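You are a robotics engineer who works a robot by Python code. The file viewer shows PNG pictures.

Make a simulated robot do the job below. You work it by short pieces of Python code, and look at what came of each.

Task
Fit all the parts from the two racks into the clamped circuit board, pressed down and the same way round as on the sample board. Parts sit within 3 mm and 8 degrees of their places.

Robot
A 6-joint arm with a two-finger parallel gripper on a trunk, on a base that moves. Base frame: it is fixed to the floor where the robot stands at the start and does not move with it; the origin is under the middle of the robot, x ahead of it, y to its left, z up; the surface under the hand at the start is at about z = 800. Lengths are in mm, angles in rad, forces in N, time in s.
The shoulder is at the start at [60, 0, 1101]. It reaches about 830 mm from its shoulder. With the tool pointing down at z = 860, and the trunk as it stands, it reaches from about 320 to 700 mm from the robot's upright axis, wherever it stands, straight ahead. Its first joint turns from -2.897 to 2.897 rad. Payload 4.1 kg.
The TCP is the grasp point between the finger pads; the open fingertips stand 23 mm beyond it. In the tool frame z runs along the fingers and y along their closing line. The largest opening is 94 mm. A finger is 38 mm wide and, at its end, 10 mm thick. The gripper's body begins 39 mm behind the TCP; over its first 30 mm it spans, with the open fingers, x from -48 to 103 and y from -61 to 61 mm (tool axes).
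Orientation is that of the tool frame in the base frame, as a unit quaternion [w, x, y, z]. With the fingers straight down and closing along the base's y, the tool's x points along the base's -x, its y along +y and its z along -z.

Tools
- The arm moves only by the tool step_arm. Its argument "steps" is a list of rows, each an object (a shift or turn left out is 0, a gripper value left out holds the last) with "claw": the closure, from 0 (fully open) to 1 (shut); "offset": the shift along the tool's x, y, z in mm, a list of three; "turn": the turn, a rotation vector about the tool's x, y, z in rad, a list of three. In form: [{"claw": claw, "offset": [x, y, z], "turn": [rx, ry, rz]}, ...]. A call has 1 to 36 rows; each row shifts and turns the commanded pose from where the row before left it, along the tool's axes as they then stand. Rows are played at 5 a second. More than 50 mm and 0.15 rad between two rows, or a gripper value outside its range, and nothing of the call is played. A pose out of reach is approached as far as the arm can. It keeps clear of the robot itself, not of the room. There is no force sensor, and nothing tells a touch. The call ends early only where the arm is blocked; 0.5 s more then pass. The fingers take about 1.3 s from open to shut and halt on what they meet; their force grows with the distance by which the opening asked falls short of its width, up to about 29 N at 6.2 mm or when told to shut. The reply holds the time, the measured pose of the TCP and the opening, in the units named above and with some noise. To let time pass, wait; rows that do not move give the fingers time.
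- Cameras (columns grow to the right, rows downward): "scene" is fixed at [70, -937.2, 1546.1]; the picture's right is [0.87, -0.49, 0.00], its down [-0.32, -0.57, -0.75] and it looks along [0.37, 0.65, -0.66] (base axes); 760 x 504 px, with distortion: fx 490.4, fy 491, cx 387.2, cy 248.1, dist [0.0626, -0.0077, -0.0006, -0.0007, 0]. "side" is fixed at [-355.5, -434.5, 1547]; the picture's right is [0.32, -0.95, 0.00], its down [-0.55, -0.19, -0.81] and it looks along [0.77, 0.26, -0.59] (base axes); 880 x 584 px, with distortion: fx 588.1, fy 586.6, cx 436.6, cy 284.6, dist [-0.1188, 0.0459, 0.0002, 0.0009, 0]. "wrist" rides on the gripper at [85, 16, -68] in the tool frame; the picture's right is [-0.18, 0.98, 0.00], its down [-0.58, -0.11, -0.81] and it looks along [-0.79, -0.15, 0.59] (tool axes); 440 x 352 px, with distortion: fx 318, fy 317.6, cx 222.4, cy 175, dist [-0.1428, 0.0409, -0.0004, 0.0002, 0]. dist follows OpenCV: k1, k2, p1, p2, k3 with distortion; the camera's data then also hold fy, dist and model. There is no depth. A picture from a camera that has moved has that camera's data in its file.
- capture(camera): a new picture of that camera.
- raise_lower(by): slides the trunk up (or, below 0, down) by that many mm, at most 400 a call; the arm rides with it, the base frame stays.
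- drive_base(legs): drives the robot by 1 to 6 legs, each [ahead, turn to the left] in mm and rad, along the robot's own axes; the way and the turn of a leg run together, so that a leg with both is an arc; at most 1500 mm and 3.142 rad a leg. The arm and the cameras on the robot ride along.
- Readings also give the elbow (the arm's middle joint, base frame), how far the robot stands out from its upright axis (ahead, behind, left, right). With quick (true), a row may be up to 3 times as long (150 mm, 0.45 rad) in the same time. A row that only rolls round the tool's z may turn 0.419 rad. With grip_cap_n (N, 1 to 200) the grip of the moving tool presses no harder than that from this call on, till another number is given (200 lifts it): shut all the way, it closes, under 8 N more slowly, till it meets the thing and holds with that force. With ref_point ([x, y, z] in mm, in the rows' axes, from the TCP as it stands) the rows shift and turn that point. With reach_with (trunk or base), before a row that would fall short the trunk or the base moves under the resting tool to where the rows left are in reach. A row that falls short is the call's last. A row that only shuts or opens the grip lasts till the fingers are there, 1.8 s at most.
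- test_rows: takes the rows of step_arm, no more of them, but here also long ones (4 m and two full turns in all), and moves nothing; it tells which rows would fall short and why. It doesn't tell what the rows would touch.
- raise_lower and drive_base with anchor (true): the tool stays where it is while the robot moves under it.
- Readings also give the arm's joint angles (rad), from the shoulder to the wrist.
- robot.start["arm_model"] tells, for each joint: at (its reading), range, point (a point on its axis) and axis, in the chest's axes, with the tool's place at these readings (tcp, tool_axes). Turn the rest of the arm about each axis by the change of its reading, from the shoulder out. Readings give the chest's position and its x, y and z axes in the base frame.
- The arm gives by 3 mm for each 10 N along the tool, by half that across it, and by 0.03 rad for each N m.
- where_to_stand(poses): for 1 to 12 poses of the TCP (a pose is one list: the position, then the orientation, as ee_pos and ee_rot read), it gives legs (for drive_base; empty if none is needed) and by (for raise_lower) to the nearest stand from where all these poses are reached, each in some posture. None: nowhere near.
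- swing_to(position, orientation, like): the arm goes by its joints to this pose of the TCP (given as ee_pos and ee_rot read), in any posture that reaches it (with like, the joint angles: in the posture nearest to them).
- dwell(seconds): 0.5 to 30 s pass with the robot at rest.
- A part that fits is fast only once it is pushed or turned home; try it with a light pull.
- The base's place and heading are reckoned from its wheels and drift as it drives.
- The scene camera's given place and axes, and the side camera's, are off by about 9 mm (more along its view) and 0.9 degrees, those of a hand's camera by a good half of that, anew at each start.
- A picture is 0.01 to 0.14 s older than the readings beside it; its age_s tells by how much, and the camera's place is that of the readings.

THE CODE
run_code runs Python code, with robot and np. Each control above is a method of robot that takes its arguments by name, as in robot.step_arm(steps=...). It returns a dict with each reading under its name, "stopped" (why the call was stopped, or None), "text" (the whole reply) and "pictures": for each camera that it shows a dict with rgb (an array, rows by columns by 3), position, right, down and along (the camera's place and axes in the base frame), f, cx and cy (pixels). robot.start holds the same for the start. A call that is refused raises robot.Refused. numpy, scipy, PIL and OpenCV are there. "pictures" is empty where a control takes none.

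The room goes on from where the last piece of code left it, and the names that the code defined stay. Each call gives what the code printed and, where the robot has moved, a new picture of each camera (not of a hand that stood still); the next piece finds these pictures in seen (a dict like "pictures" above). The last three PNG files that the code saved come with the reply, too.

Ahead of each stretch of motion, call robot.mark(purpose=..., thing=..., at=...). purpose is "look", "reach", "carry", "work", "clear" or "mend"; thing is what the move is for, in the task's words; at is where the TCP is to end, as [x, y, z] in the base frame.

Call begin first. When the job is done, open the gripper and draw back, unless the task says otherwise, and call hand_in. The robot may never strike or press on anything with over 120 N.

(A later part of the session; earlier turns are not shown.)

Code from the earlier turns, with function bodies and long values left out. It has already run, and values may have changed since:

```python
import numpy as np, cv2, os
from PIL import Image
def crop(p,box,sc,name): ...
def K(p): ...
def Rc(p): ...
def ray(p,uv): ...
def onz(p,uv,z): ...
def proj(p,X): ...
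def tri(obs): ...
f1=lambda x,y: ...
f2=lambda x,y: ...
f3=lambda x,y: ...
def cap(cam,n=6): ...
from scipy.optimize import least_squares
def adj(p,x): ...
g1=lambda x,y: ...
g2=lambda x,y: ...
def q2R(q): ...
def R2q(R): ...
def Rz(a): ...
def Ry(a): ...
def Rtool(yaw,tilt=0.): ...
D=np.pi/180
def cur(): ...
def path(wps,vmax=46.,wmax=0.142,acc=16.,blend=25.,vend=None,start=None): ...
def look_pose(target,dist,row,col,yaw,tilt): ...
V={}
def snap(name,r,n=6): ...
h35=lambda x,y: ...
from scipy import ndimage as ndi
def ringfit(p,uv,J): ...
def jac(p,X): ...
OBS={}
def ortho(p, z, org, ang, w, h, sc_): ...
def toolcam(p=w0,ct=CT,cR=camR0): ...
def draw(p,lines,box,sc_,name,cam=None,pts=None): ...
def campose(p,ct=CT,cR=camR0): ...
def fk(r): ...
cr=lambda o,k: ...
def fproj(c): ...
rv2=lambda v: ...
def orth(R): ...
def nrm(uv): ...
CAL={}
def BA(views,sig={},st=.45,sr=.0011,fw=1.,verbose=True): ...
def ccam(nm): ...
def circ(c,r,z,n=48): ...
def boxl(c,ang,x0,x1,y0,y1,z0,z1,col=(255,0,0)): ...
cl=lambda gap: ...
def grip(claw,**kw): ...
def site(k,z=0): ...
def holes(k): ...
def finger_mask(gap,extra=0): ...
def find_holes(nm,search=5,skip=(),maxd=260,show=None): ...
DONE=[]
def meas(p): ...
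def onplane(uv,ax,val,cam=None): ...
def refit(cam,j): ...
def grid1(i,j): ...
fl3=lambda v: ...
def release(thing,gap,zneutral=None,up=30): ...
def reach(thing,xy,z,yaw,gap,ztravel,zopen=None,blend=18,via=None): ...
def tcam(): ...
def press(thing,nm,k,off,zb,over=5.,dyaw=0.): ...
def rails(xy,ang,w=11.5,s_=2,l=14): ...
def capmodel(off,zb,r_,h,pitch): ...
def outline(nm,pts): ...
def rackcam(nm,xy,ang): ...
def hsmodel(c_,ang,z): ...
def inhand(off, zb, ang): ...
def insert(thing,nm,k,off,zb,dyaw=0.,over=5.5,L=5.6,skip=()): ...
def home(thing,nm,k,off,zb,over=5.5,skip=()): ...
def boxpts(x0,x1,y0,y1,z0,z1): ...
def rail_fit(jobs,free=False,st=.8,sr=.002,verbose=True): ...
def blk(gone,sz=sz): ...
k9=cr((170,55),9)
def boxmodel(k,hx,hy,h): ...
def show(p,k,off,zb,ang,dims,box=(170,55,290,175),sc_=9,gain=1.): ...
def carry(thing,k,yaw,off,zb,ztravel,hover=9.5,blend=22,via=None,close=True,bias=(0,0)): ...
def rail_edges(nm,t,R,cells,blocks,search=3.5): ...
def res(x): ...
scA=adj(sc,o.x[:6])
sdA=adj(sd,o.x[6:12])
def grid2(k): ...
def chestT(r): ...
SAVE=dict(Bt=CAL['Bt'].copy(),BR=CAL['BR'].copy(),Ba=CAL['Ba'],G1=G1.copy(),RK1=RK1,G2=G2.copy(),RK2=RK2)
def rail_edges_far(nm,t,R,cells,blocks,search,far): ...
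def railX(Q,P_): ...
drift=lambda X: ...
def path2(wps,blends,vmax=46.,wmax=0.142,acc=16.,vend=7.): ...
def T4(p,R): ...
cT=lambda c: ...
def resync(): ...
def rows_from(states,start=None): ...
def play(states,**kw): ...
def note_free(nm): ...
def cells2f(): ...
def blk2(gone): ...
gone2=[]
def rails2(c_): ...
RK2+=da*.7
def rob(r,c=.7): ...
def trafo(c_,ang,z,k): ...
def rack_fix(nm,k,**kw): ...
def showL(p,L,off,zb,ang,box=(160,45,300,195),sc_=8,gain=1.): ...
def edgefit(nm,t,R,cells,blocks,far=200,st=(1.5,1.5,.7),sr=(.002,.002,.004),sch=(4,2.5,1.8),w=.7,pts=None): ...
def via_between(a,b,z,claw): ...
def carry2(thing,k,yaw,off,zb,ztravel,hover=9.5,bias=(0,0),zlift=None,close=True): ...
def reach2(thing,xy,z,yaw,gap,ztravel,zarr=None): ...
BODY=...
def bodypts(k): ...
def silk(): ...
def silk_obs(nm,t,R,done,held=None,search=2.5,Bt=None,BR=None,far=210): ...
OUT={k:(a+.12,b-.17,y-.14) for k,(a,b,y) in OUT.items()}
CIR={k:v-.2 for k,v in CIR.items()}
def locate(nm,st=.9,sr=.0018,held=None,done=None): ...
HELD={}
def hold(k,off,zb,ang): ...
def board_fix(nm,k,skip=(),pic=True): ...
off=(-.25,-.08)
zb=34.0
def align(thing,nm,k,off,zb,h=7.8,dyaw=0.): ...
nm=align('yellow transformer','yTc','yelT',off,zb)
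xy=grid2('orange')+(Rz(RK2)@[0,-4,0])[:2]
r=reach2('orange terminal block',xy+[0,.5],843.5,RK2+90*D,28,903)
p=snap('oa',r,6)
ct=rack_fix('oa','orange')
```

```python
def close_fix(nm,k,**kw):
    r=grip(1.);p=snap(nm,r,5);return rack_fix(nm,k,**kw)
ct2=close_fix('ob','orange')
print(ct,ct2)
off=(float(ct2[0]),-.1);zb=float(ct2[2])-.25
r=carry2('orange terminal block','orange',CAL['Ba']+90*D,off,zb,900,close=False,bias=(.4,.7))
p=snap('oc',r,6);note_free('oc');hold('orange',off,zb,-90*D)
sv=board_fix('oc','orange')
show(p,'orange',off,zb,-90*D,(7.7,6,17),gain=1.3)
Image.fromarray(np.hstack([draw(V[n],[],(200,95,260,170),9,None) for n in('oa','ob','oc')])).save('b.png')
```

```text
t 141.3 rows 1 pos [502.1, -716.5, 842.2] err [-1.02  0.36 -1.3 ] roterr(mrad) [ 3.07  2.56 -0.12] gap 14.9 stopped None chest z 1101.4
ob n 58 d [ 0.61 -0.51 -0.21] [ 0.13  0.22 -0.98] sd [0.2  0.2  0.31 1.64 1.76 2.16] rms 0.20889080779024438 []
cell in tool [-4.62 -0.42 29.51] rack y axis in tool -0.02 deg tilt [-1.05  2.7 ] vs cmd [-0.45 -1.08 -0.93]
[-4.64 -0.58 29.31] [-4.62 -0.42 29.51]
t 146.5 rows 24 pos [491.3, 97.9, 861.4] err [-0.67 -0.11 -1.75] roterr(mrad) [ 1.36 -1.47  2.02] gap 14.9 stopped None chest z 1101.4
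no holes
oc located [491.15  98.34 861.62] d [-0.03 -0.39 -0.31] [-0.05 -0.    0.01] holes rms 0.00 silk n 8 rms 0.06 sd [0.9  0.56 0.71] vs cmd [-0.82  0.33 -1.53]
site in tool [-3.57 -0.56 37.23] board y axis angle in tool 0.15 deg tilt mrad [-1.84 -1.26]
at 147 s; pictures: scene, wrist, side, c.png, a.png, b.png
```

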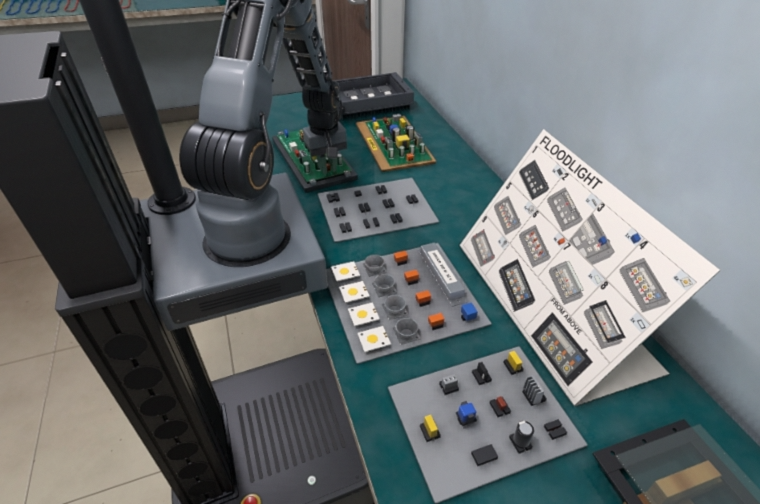

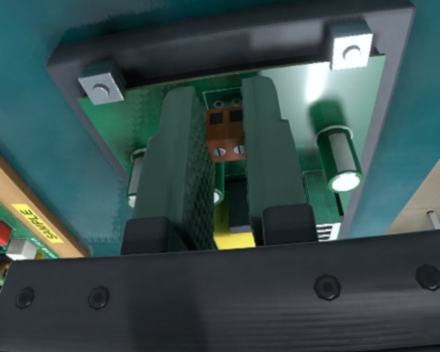

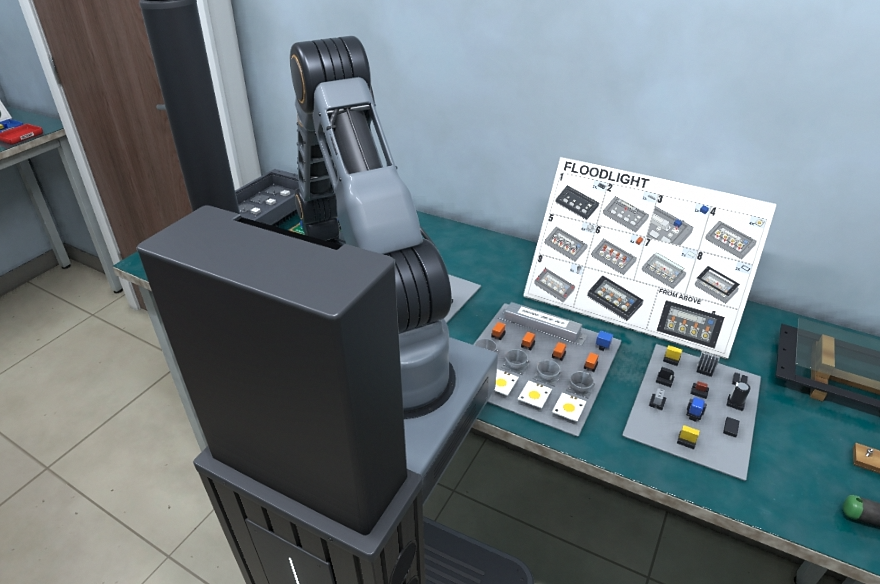

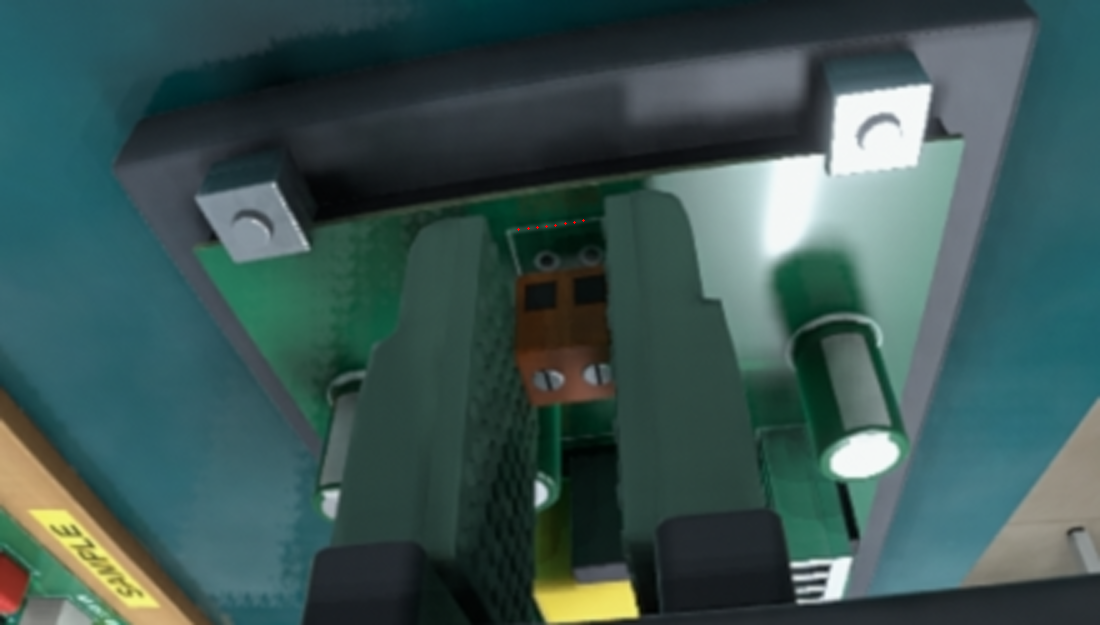

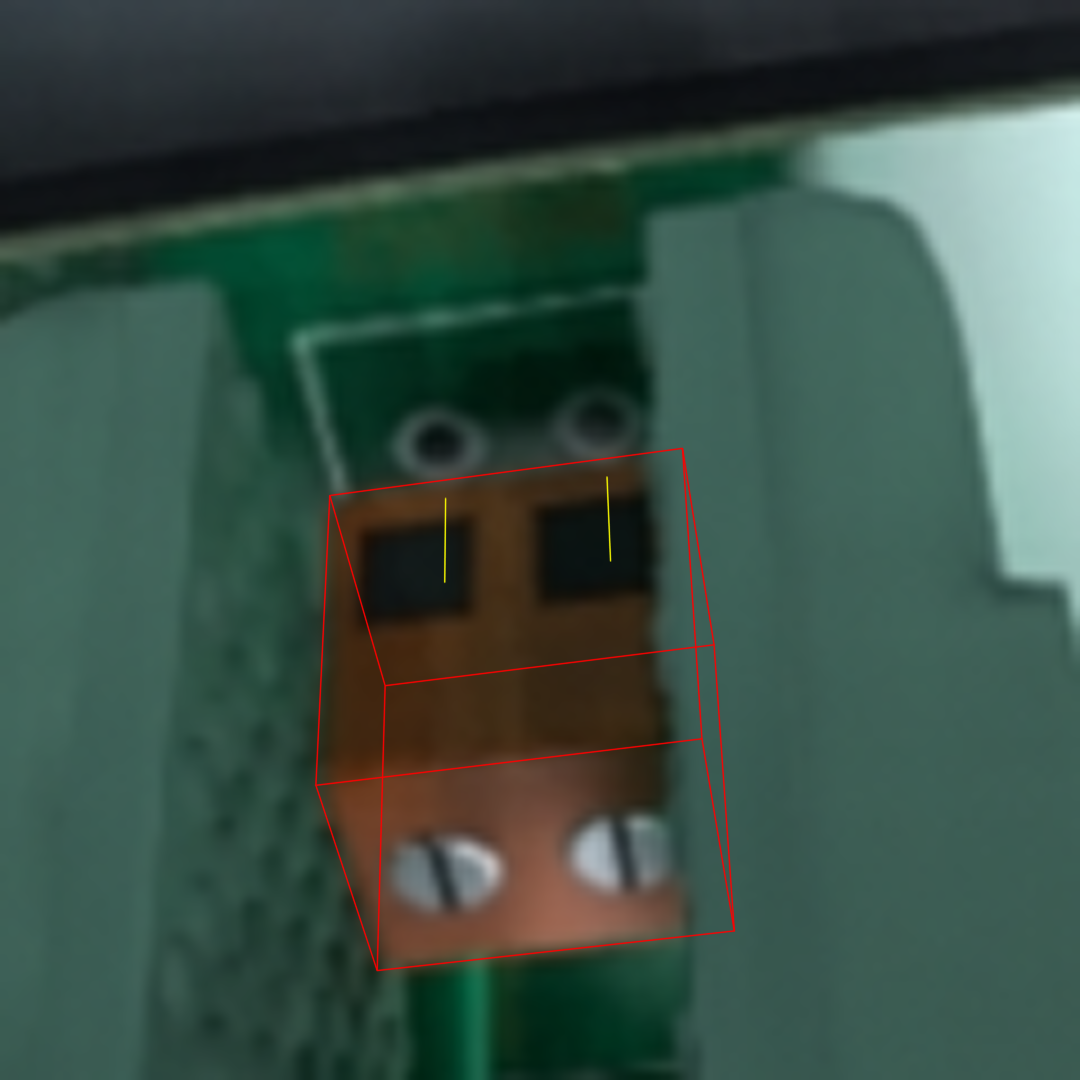

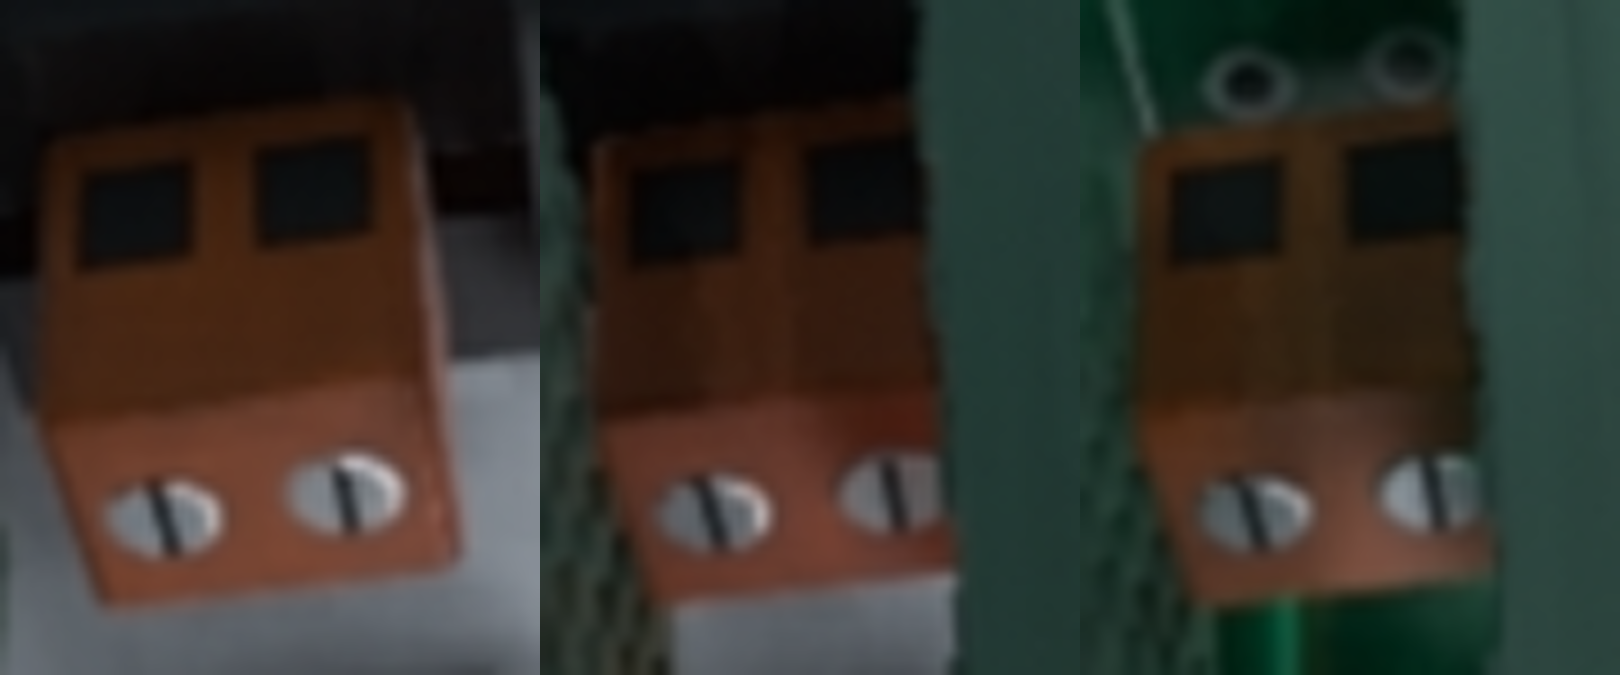

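```python
BE=dict(x0=-61.5,x1=61.5,y0=-135.,y1=129.)
def edge_obs(nm,t,R,done,held=None,search=2.5,Bt=None,BR=None,far=200):
    Bt=CAL['Bt'] if Bt is None else Bt;BR=CAL['BR'] if BR is None else BR
    p=V[nm];f=p['f32'].astype(np.float32);img=np.ascontiguousarray(f[...,1]-.5*(f[...,0]+f[...,2]))
    cam=lambda X:((X@BR.T+Bt-t)@R-CAL['ct'])@CAL['cR'].T
    occ=finger_mask(p['r']['finger_gap'])
    B=[bodypts(k) for k in done]+[boxpts(sx*40,sx*58,ya,yb,-4,6) for sx in(-1,1) for ya,yb in((-147,-130),(124,141))]
    for b in B:
        c=cam(b);m=(c[:,2]>15)&(np.hypot(c[:,0],c[:,1])<1.6*c[:,2])
        if m.sum()>2: cv2.fillConvexPoly(occ,cv2.convexHull(np.round(fproj(c[m])).astype(np.int32)),1)
    if held is not None: cv2.fillConvexPoly(occ,cv2.convexHull(np.round(proj(tcam(),held)).astype(np.int32)),1)
    occ=cv2.dilate(occ,np.ones((9,9),np.uint8));F=[]
    for key,sg in(('x0',-1),('x1',1)):F+=[(key,[BE[key],y,0],[sg,0,0]) for y in np.arange(BE['y0']+3,BE['y1']-2,2.5)]
    for key,sg in(('y0',-1),('y1',1)):F+=[(key,[x,BE[key],0],[0,sg,0]) for x in np.arange(-58,59,2.5)]
    X=np.array([q[1] for q in F],float);N=np.array([q[2] for q in F],float);c=cam(X);U=fproj(c);Tn=fproj(cam(X+.5*np.c_[-N[:,1],N[:,0],N[:,2]]))-U;On=fproj(cam(X+N))-U;out=[]
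    cpos=BR.T@(t+R@CAL['ct']-Bt)
    for i,q in enumerate(F):
        u=U[i]
        if c[i,2]<20 or np.hypot(*c[i,:2])>1.1*c[i,2] or np.linalg.norm(c[i])>far or not(5<u[0]<434 and 5<u[1]<346) or occ[int(round(u[1])),int(round(u[0]))]:continue
        if (cpos-X[i])@N[i]>5: continue   # the board's cut face shows from here
        tg=Tn[i]/np.linalg.norm(Tn[i]);n=np.array([-tg[1],tg[0]]);n*=np.sign(n@On[i]);ss=np.arange(-search-2.5,search+2.51,.1)
        pf=np.mean([cv2.remap(img,(u[0]+ss*n[0]+w*tg[0]).astype(np.float32)[None],(u[1]+ss*n[1]+w*tg[1]).astype(np.float32)[None],cv2.INTER_CUBIC)[0] for w in(-1,0,1)],0)
        gr=-ndi.gaussian_filter1d(pf,7,order=1)[25:-25]*10;k=gr.argmax()
        if 0<k<len(gr)-1 and gr[k]>4: out.append((X[i],u+n*ss[25+k],n,q[0]))
    return out
acc_={}
for nm,dn in(('A',[]),('B',[]),('g1c',[]),('g4c',['gD','gC']),('g2c',['gD','gC','gB']),('tc',['bkF','white','red','hsA']),('dc',['tor','bkF','white','red','hsA'])):
    t,R=CAL['pose'][nm];c=ccam(nm)
    for X,u,n,key in edge_obs(nm,t,R,dn,Bt=SAVE['Bt'],BR=SAVE['BR'],far=260):
        Y=(onz(c,u,SAVE['Bt'][2])[0]-SAVE['Bt'])@SAVE['BR'];acc_.setdefault((key,nm),[]).append(Y[0 if key[0]=='x' else 1])
print({k:(round(float(np.median(v)),2),len(v)) for k,v in sorted(acc_.items())})
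for key in BE:BE[key]=float(np.median(np.concatenate([v for k,v in acc_.items() if k[0]==key])))
print(BE)
def locate(nm,st=.9,sr=.0018,held=None,done=None):
    p=V[nm];t0,R0_=meas(p);ks=list(OBS.get(nm,{}));X=np.array([holes(k[:-1])[int(k[-1])] for k in ks]).reshape(-1,3);U=np.array([OBS[nm][k] for k in ks]).reshape(-1,2)
    d=np.zeros(6);held=HELD.get('pts') if held is None else held;so=[];wt=np.zeros(0);done=DONE if done is None else done
    for it,sch in enumerate((0,2.5 if ks else 4.5,2.,1.5)):
        if sch:
            so,_=silk_obs(nm,t0+d[:3],rv2(d[3:])@R0_,done,held,sch);eo=edge_obs(nm,t0+d[:3],rv2(d[3:])@R0_,done,held,sch+.5);wt=np.r_[np.full(len(so),.5),np.full(len(eo),.25)];so=so+eo
        Xs=np.array([o[0] for o in so]).reshape(-1,3)@CAL['BR'].T+CAL['Bt'];Us=np.array([o[1] for o in so]).reshape(-1,2);Ns=np.array([o[2] for o in so]).reshape(-1,2)
        def f(d):
            R=rv2(d[3:])@R0_;pr=lambda X:fproj(((X-t0-d[:3])@R-CAL['ct'])@CAL['cR'].T)
            return np.r_[rob(((pr(X)-U)/.1).ravel(),2),rob(((pr(Xs)-Us)*Ns).sum(1)/.2,1.)*wt,d[:3]/st,d[3:]/sr]
        o=least_squares(f,d,x_scale=[1,1,1,.003,.003,.003]);d=o.x
    CAL['pose'][nm]=(t0+d[:3],rv2(d[3:])@R0_);sd_=np.sqrt(np.diag(np.linalg.inv(o.jac.T@o.jac)));CAL['silk']=Us
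    print(nm,'located',CAL['pose'][nm][0],'d',d[:3],d[3:]*1000,'holes rms %.2f'%(np.sqrt(np.mean(o.fun[:2*len(ks)]**2))*.1 if ks else 0),'lines n',len(so),'rms %.2f'%(np.sqrt(np.mean((o.fun[2*len(ks):-6]/wt)**2))*.2 if so else 0),'sd',sd_[:3],'vs cmd',CAL['pose'][nm][0]-p['cmd'][:3])
    return CAL['pose'][nm]
def board_fix(nm,k,skip=(),pic=True,manual=None):
    CAL['pose'].pop(nm,None);find_holes(nm,skip=skip,search=6)
    for h,uv in (manual or {}).items():
        u,x,e=ringfit(V[nm],uv,jac(ccam(nm),holes(h[:-1])[int(h[-1])]));print(h,u-uv);OBS[nm][h]=u if np.linalg.norm(u-uv)<.6 else np.array(uv)
    t,R=locate(nm);sv=R.T@(site(k)-t);ax=R.T@CAL['BR'][:,1]
    print('site in tool',sv,'board y axis angle in tool %.2f deg'%(np.arctan(ax[1]/ax[0])/D),'tilt mrad',1000*(R.T@CAL['BR'][:,2])[:2])
    if pic:
        im=draw(ccam(nm),[],(0,0,440,250),2.5,None)
        for u in CAL['silk']:cv2.circle(im,tuple(int(v) for v in (u+.5)*2.5),1,(255,0,0),-1)
        for u in OBS[nm].values():cv2.circle(im,tuple(int(v) for v in (u+.5)*2.5),2,(255,255,0),-1)
        Image.fromarray(im).save('c.png')
    return sv
sv=board_fix('oc','orange',manual={'orange1':k9(439,443),'orange0':k9(599,421)})
```

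```text
{('x0', 'B'): (-62.29, 68), ('x0', 'g1c'): (-62.25, 19), ('x0', 'g2c'): (-62.36, 11), ('x0', 'g4c'): (-62.37, 54), ('x0', 'tc'): (-62.39, 36), ('x1', 'A'): (61.64, 49), ('x1', 'B'): (61.73, 61), ('x1', 'dc'): (61.63, 33), ('x1', 'g1c'): (61.75, 11), ('x1', 'g2c'): (61.5, 37), ('x1', 'g4c'): (61.74, 26), ('x1', 'tc'): (61.63, 56), ('y0', 'B'): (-135.08, 18), ('y0', 'g1c'): (-135.13, 5), ('y1', 'A'): (128.87, 29)}
{'x0': -62.345016047221506, 'x1': 61.644934866703395, 'y0': -135.0793187874964, 'y1': 128.86579858210763}
no holes
orange1 [0.05 0.45]
orange0 [-1.86  4.74]
oc located [491.5   98.17 861.86] d [ 0.32 -0.56 -0.06] [ 0.06  0.98 -0.58] holes rms 0.16 lines n 42 rms 0.08 sd [0.07 0.12 0.13] vs cmd [-0.47  0.15 -1.29]
site in tool [-3.72 -0.23 37.48] board y axis angle in tool 0.11 deg tilt mrad [-1.88 -0.27]
at 147 s; pictures: c.png
```

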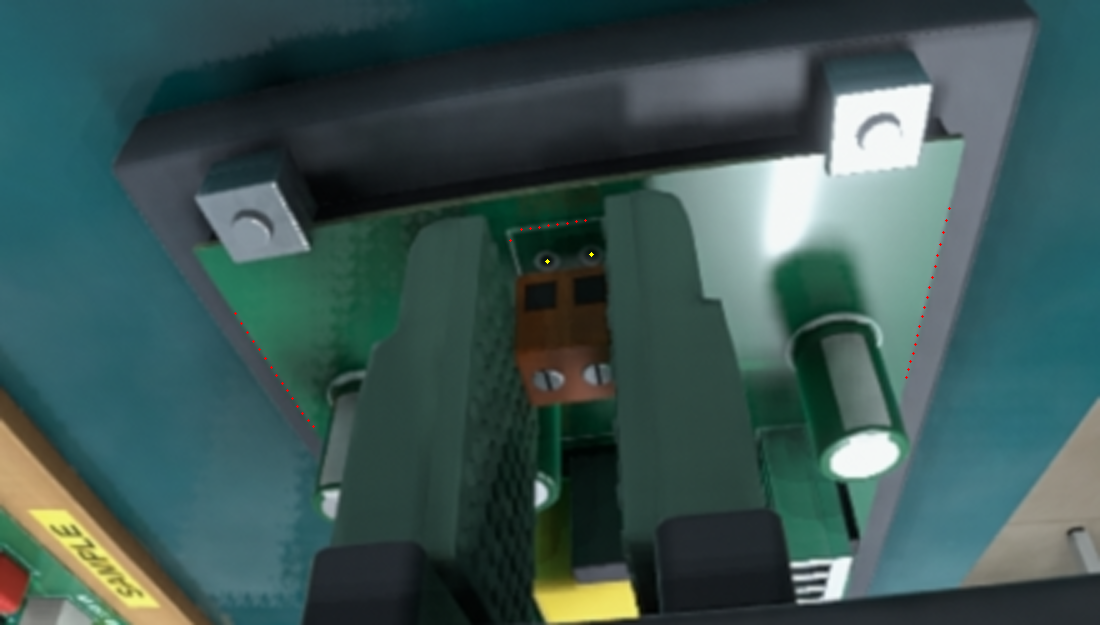

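```python
off=(-4.45,-.05)
p,sv=insert('orange terminal block','oc','orange',off,zb,over=6)
show(p,'orange',off,zb,-90*D,(7.7,6,17),gain=1.5,sc_=6);os.remove('b.png')
```

```text
correction [ 0.13 -0.73 -8.22]
t 147.6 rows 3 pos [491.6, 97.3, 857.2] err [-0.5   0.02 -0.13] roterr(mrad) [ 1.36 -1.47  2.02] gap 14.9 stopped None chest z 1101.4
no holes
oc1 located [491.26  97.43 857.13] d [-0.25 -0.01 -0.32] [ 0.02  0.36 -0.16] holes rms 0.00 lines n 40 rms 0.10 sd [0.15 0.14 0.13] vs cmd [-0.84  0.14 -0.2 ]
site in tool [-4.5  -0.38 32.75] board y axis angle in tool 0.10 deg tilt mrad [-1.27 -1.21]
height over seat 3.49 offset [-0.05 -0.33]
t 148.2 rows 2 pos [491.9, 97.4, 853.2] err [-0.2   0.12  4.27] roterr(mrad) [ 4.08 -4.39  3.49] gap 14.9 stopped None chest z 1100.7
no holes
oc2 located [491.37  96.53 853.8 ] d [-0.13 -0.23  0.05] [ 0.06  0.3  -0.17] holes rms 0.00 lines n 35 rms 0.09 sd [0.16 0.84 0.13] vs cmd [-0.73 -0.76  4.86]
site in tool [-5.3  -0.15 29.43] board y axis angle in tool 0.18 deg tilt mrad [-4.54 -3.53]
height over seat 0.17 offset [-0.85 -0.1 ]
at 148 s; pictures: scene, wrist, side, c.png, a.png
```

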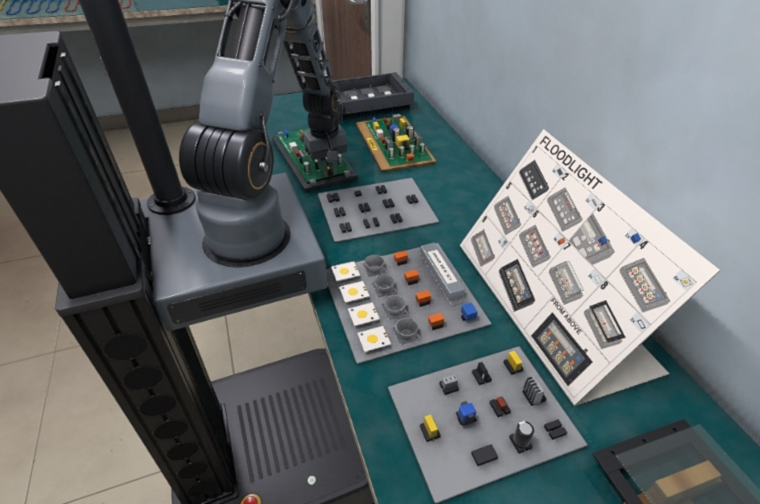

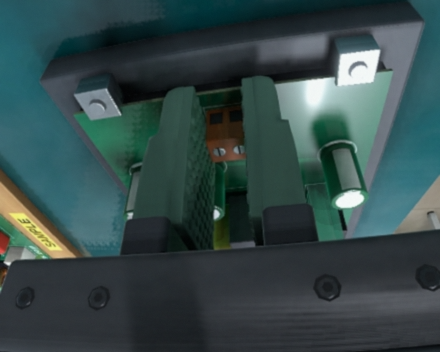

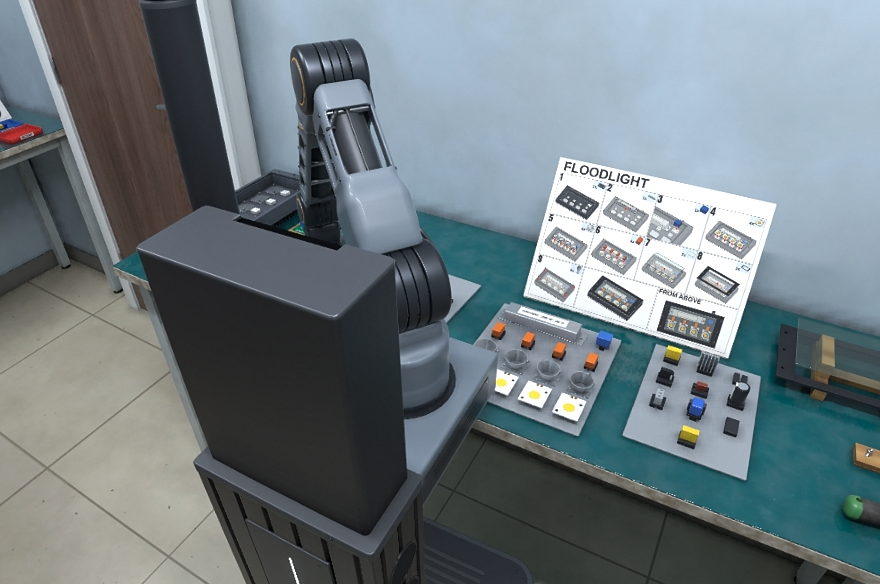

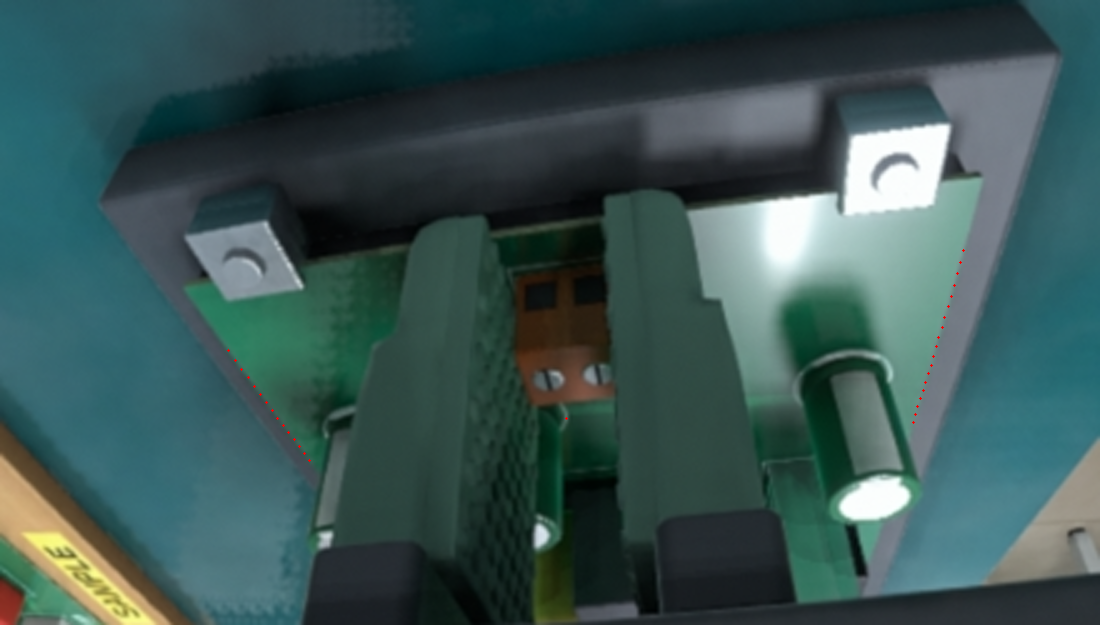

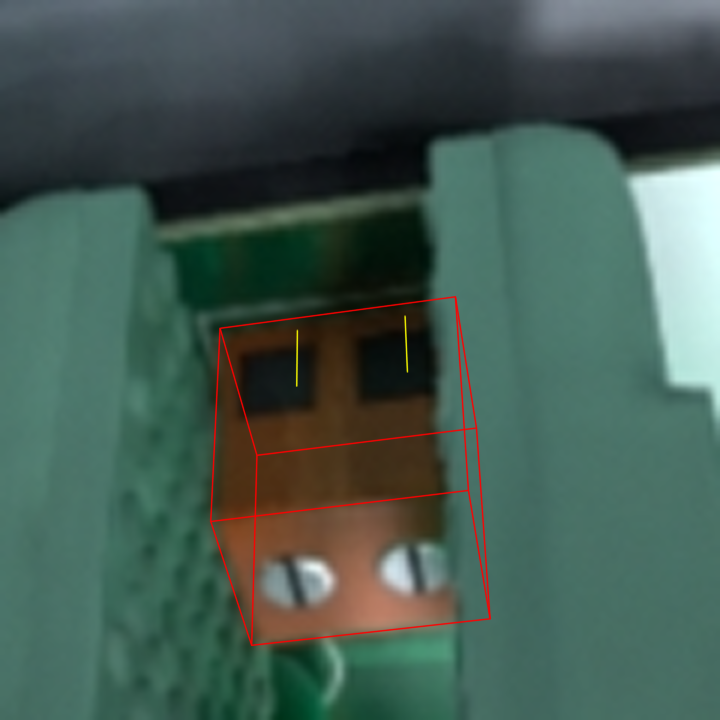

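```python
r=release('orange terminal block',23,CAL['neutral']-.8);DONE.append('orange');gone2.append('orange');HELD.clear()
resync()
xy=grid2('hsB')+(Rz(RK2)@[-3,0,0])[:2]
r=reach2('heat sink in the second rack',xy+[.3,.9],853.5,RK2,44,900)
p=snap('hBa',r,6);note_free('hBa')
ct=rack_fix('hBa','hsB')
showL(p,hsmodel((0,0),0,0),ct[:2],ct[2],180*D,gain=1.3)
```

```text
t 149.1 rows 2 pos [490.6, 97.5, 853.1] err [-1.5   0.22 -1.03] roterr(mrad) [-5.55  3.04  2.02] gap 22.7 stopped None chest z 1100.4
resync [-0.25  0.04 -0.3 ] [ 0.23  0.94 -0.02] shift now [-0.32  0.06 -0.25] rms 0.7792450136063719
t 154.1 rows 23 pos [514.2, -653.1, 851.4] err [ 1.84 -2.1  -2.1 ] roterr(mrad) [-0.18 -1.99  4.95] gap 44.1 stopped None chest z 1100.6
hBa n 83 d [ 0.68  0.13 -0.01] [ 0.96 -0.09 -9.4 ] sd [0.11 0.14 0.1  1.76 1.98 1.32] rms 0.18622881046304754 []
cell in tool [-0.32  0.11 38.99] rack y axis in tool 89.72 deg tilt [-0.74  1.1 ] vs cmd [ 2.28 -1.52 -1.45]
at 154 s; pictures: scene, wrist, side, c.png, a.png
```

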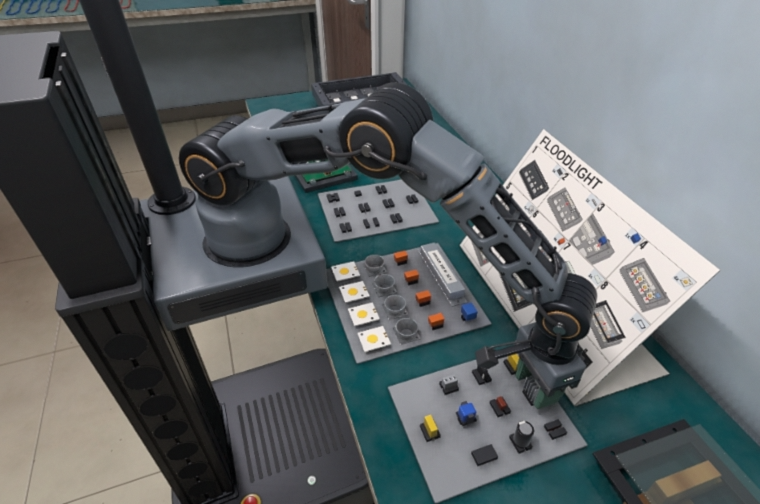

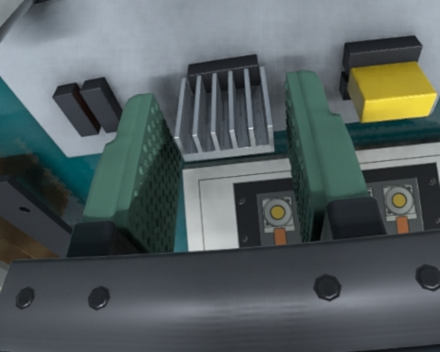

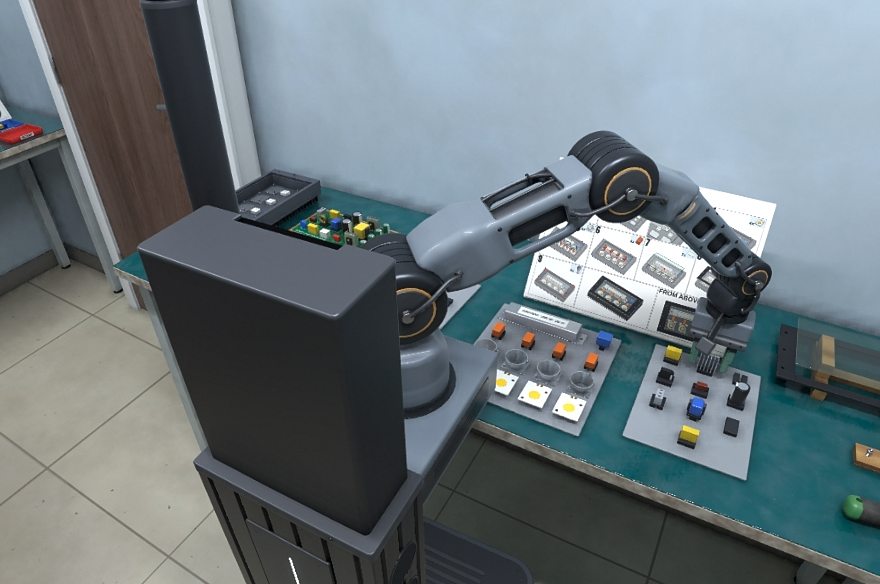

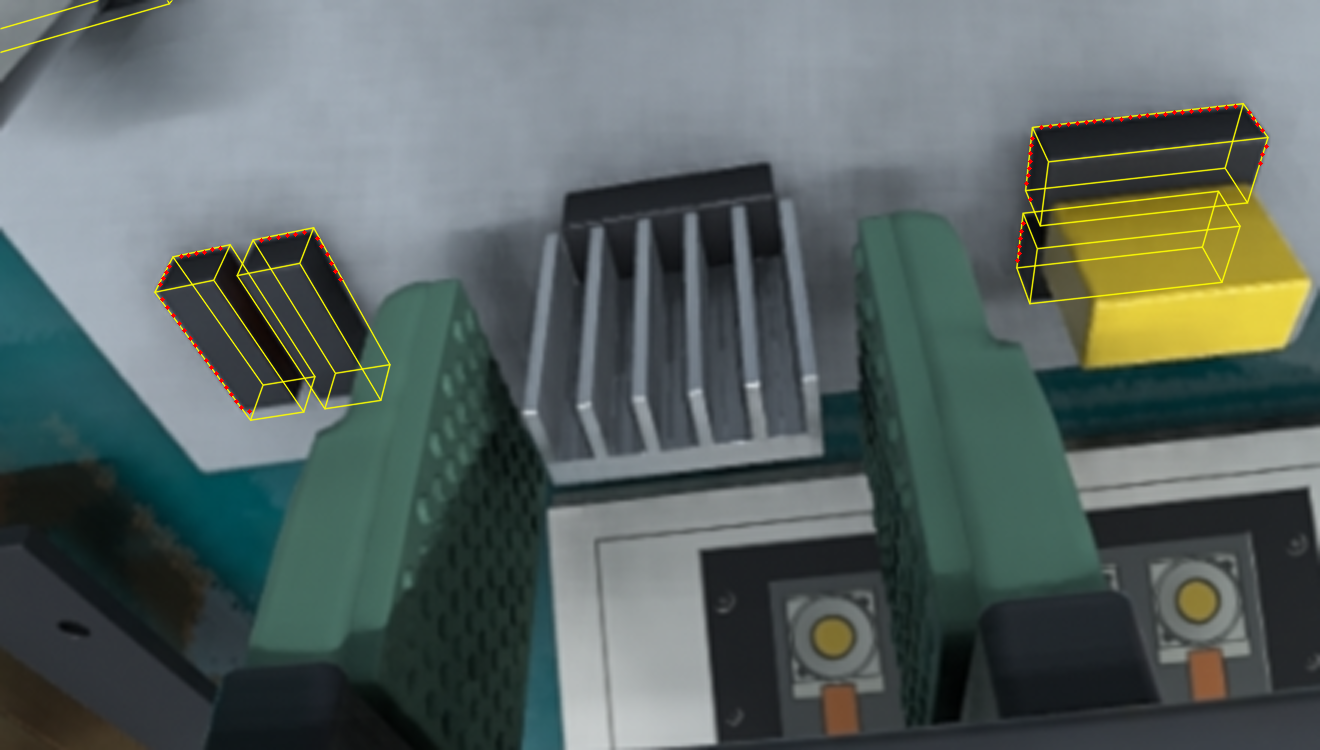

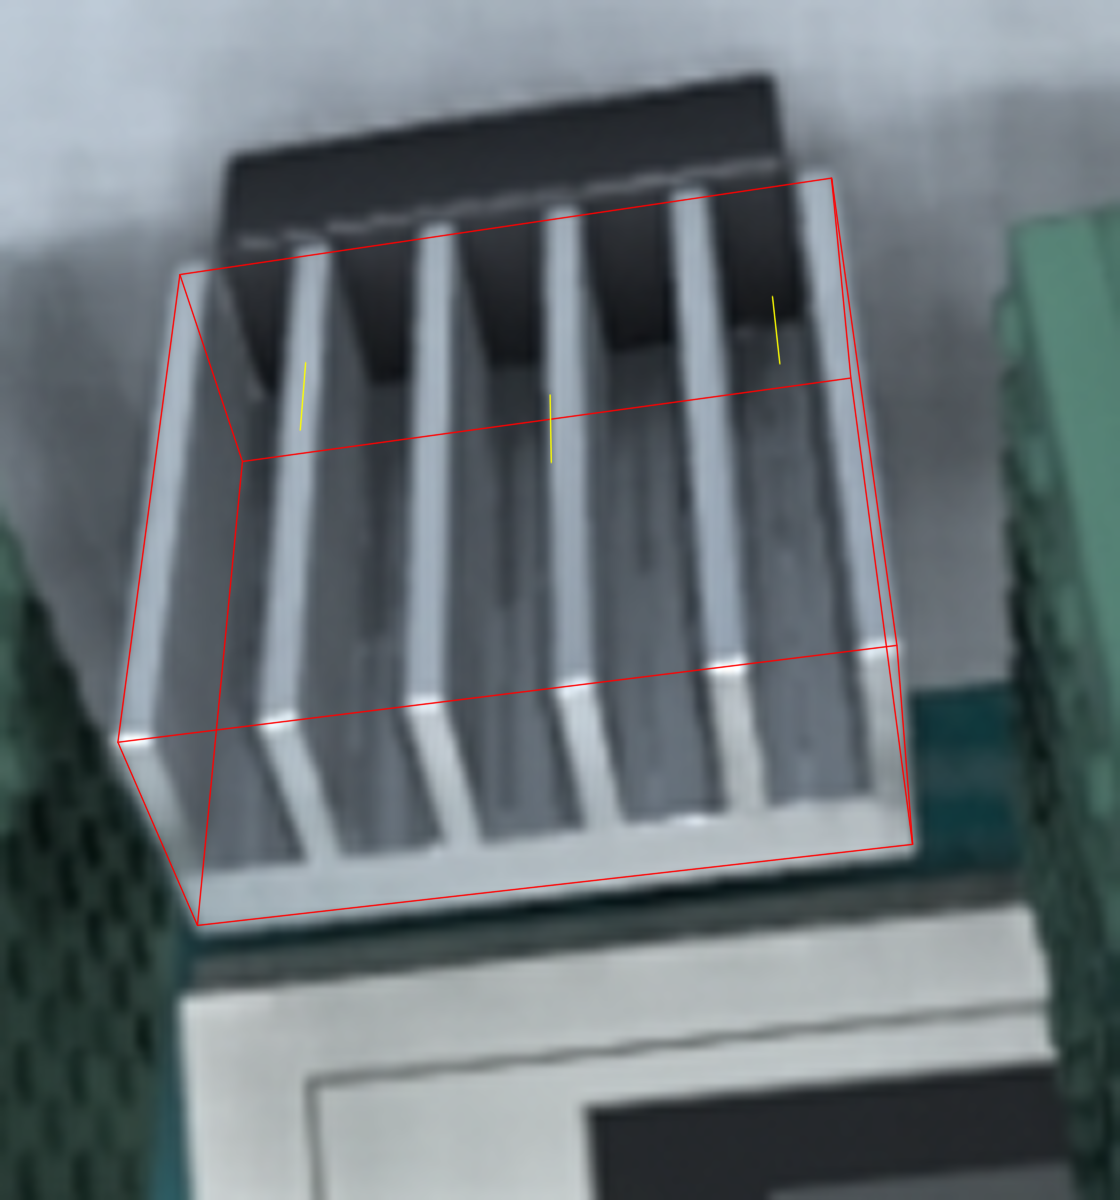

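```python
import inspect
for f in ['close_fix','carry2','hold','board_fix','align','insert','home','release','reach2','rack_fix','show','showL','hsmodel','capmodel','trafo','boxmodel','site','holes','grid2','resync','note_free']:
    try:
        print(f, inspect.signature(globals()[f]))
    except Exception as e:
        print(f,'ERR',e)
print(cur())
print(CAL)
print(DONE,gone2)
for k in ['hsB','hsA','bkF','bkM','blueT','bridge','yN','yF','gray','fuse']:
    try: print(k,site(k),holes(k))
    except Exception as e: print(k,'ERR',e)
for k in ['gray','bridge','y2','y1','blueT','fuse','hsB','yelT','bkB','orange']:
    print(k,grid2(k))
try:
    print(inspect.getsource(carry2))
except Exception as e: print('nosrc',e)
```

```text
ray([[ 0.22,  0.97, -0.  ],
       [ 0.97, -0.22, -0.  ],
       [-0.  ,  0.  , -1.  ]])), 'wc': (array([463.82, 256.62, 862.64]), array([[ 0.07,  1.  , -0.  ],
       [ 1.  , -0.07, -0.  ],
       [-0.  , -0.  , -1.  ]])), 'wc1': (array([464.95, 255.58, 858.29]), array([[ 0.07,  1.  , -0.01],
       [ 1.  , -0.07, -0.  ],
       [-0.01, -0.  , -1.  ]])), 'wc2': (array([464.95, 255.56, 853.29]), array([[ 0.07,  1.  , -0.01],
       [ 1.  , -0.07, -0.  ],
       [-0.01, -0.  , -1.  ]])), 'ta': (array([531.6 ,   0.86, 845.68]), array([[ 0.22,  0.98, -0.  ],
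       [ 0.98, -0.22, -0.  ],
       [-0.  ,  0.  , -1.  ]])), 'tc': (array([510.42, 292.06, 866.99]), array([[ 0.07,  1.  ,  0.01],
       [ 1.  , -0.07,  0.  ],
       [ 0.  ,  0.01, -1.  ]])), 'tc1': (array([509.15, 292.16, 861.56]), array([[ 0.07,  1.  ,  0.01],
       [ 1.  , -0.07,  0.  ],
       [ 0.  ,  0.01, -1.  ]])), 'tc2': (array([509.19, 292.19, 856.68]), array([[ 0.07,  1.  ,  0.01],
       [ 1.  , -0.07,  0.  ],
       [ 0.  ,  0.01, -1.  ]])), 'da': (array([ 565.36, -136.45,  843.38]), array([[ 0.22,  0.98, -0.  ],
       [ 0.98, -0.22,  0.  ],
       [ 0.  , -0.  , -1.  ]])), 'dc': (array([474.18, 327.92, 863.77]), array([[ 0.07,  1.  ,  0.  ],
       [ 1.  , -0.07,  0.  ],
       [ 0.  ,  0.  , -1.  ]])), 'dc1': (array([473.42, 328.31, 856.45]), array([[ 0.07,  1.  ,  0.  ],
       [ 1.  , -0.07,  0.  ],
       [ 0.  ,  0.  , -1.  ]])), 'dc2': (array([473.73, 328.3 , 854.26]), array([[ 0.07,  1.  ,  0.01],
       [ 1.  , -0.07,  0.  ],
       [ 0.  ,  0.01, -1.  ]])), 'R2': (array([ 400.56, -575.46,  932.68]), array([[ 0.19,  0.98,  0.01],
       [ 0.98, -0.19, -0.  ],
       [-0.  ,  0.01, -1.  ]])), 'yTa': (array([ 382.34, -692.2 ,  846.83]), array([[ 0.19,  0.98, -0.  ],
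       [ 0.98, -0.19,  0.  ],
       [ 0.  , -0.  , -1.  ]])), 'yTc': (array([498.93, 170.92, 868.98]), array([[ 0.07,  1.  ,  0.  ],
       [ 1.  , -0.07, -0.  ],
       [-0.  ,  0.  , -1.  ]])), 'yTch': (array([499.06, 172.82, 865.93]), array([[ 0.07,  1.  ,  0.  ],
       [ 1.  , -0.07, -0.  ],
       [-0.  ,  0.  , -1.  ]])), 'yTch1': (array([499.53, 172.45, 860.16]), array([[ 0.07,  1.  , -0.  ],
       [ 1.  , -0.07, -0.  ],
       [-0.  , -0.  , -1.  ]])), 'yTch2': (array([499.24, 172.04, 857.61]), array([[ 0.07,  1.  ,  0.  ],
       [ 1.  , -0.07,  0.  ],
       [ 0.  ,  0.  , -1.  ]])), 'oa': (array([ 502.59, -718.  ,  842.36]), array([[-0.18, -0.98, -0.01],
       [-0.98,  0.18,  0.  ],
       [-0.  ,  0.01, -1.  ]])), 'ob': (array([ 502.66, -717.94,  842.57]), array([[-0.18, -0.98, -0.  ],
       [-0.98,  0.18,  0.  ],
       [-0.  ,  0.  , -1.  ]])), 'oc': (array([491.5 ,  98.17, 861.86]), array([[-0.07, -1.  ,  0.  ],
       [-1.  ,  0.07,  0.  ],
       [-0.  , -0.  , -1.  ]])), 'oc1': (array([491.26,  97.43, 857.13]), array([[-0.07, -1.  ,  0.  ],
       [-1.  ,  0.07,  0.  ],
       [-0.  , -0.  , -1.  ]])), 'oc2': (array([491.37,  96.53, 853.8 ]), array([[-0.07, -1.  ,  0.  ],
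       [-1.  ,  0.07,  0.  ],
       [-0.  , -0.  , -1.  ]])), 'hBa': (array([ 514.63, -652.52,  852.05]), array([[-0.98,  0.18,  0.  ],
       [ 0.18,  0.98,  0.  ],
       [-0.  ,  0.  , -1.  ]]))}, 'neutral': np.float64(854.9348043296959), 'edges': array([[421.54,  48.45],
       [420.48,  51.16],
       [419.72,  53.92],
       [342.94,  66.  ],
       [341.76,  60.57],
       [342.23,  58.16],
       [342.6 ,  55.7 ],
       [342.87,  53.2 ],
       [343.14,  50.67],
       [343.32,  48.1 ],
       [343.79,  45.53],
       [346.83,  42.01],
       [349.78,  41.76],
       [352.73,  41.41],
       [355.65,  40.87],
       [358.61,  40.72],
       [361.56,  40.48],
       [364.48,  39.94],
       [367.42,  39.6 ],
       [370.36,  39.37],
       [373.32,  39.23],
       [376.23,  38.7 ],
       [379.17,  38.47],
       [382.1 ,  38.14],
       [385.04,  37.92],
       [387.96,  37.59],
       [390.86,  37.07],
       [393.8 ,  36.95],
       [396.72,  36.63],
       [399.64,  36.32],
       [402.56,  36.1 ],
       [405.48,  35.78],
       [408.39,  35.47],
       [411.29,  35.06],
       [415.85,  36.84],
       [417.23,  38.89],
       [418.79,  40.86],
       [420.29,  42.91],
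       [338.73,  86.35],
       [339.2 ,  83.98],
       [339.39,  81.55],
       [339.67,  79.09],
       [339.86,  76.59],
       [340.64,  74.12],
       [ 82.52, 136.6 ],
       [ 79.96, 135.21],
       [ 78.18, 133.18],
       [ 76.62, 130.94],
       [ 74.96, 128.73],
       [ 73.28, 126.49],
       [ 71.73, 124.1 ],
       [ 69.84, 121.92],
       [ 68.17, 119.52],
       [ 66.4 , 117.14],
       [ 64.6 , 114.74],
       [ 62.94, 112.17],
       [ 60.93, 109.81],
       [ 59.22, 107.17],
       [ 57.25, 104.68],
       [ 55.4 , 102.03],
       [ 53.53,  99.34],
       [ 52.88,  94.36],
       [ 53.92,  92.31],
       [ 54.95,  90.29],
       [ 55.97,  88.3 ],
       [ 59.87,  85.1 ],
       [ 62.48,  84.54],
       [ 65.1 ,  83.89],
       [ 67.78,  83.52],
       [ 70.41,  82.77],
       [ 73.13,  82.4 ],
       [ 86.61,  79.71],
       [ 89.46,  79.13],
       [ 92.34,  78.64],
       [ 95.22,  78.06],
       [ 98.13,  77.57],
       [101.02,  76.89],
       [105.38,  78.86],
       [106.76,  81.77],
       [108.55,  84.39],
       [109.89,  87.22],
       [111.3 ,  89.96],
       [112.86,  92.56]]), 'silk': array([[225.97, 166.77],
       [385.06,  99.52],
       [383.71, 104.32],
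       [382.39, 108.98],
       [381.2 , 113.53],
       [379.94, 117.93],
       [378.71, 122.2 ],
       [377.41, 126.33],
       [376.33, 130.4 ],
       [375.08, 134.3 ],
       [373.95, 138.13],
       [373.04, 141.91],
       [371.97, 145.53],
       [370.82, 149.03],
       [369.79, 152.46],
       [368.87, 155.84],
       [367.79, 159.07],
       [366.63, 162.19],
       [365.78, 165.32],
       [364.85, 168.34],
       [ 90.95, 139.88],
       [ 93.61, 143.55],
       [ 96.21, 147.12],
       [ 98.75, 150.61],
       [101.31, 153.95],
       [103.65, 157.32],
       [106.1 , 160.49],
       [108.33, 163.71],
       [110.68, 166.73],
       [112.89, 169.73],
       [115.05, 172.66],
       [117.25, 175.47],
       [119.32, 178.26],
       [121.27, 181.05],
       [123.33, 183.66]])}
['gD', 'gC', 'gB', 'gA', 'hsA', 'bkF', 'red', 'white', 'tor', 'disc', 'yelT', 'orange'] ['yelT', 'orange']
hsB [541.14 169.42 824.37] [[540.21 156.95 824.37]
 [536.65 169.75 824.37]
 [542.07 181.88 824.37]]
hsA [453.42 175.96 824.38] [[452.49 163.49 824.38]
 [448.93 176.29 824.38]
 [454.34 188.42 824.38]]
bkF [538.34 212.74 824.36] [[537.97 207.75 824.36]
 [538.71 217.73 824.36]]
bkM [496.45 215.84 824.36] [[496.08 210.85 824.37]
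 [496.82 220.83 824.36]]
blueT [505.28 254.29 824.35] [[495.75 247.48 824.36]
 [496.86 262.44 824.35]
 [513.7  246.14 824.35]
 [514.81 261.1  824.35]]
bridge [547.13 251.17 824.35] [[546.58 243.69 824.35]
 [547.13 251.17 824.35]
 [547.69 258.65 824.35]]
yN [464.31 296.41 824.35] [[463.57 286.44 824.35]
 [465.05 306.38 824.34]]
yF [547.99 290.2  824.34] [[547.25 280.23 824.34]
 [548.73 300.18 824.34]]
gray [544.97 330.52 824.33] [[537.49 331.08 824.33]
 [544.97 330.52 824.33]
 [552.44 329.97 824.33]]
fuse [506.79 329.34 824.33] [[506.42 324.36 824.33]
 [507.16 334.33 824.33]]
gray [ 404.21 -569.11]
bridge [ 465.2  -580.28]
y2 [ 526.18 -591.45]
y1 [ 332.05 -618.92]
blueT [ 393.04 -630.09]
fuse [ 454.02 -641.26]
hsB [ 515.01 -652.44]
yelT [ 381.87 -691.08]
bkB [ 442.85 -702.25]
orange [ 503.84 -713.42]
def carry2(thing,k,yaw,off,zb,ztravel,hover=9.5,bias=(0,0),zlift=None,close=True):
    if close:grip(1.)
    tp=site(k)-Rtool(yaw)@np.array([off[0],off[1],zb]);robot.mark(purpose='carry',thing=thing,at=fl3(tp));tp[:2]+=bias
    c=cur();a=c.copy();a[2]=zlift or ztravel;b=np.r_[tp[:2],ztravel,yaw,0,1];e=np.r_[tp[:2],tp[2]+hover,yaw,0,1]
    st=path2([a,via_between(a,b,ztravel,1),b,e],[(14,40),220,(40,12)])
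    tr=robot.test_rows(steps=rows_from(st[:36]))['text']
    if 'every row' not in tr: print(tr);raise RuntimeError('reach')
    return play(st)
at 154 s; pictures: none, as the robot has not moved
```

```python
print(cur())
```

```text
[ 512.36 -651.    853.5    -0.18    0.      0.53]
at 154 s; pictures: none, as the robot has not moved
```

```python
robot.mark(purpose='reach',thing='heat sink',at=fl3(cur()[:3]))
ct2=close_fix('hBb','hsB')
off=(ct2[0]+.2,-.05);zb=ct2[2]-.25
showL(V['hBb'],hsmodel((0,0),0,0),off,zb,180*D)
print(off,zb)
```

```text
t 155.0 rows 1 pos [514.0, -653.1, 851.4] err [ 1.64 -2.1  -2.1 ] roterr(mrad) [-0.18 -1.99  4.95] gap 30.7 stopped None chest z 1100.6
hBb n 96 d [ 0.65  0.11 -0.18] [ 0.79 -0.07 -9.32] sd [0.11 0.13 0.09 1.74 1.97 1.32] rms 0.17650988340763576 []
cell in tool [-0.5  0.2 39.1] rack y axis in tool 89.73 deg tilt [-1.08  0.59] vs cmd [ 2.08 -1.56 -1.34]
(np.float64(-0.29589076983154755), -0.05) 38.84898866293487
at 155 s; pictures: scene, wrist, side, c.png, a.png
```

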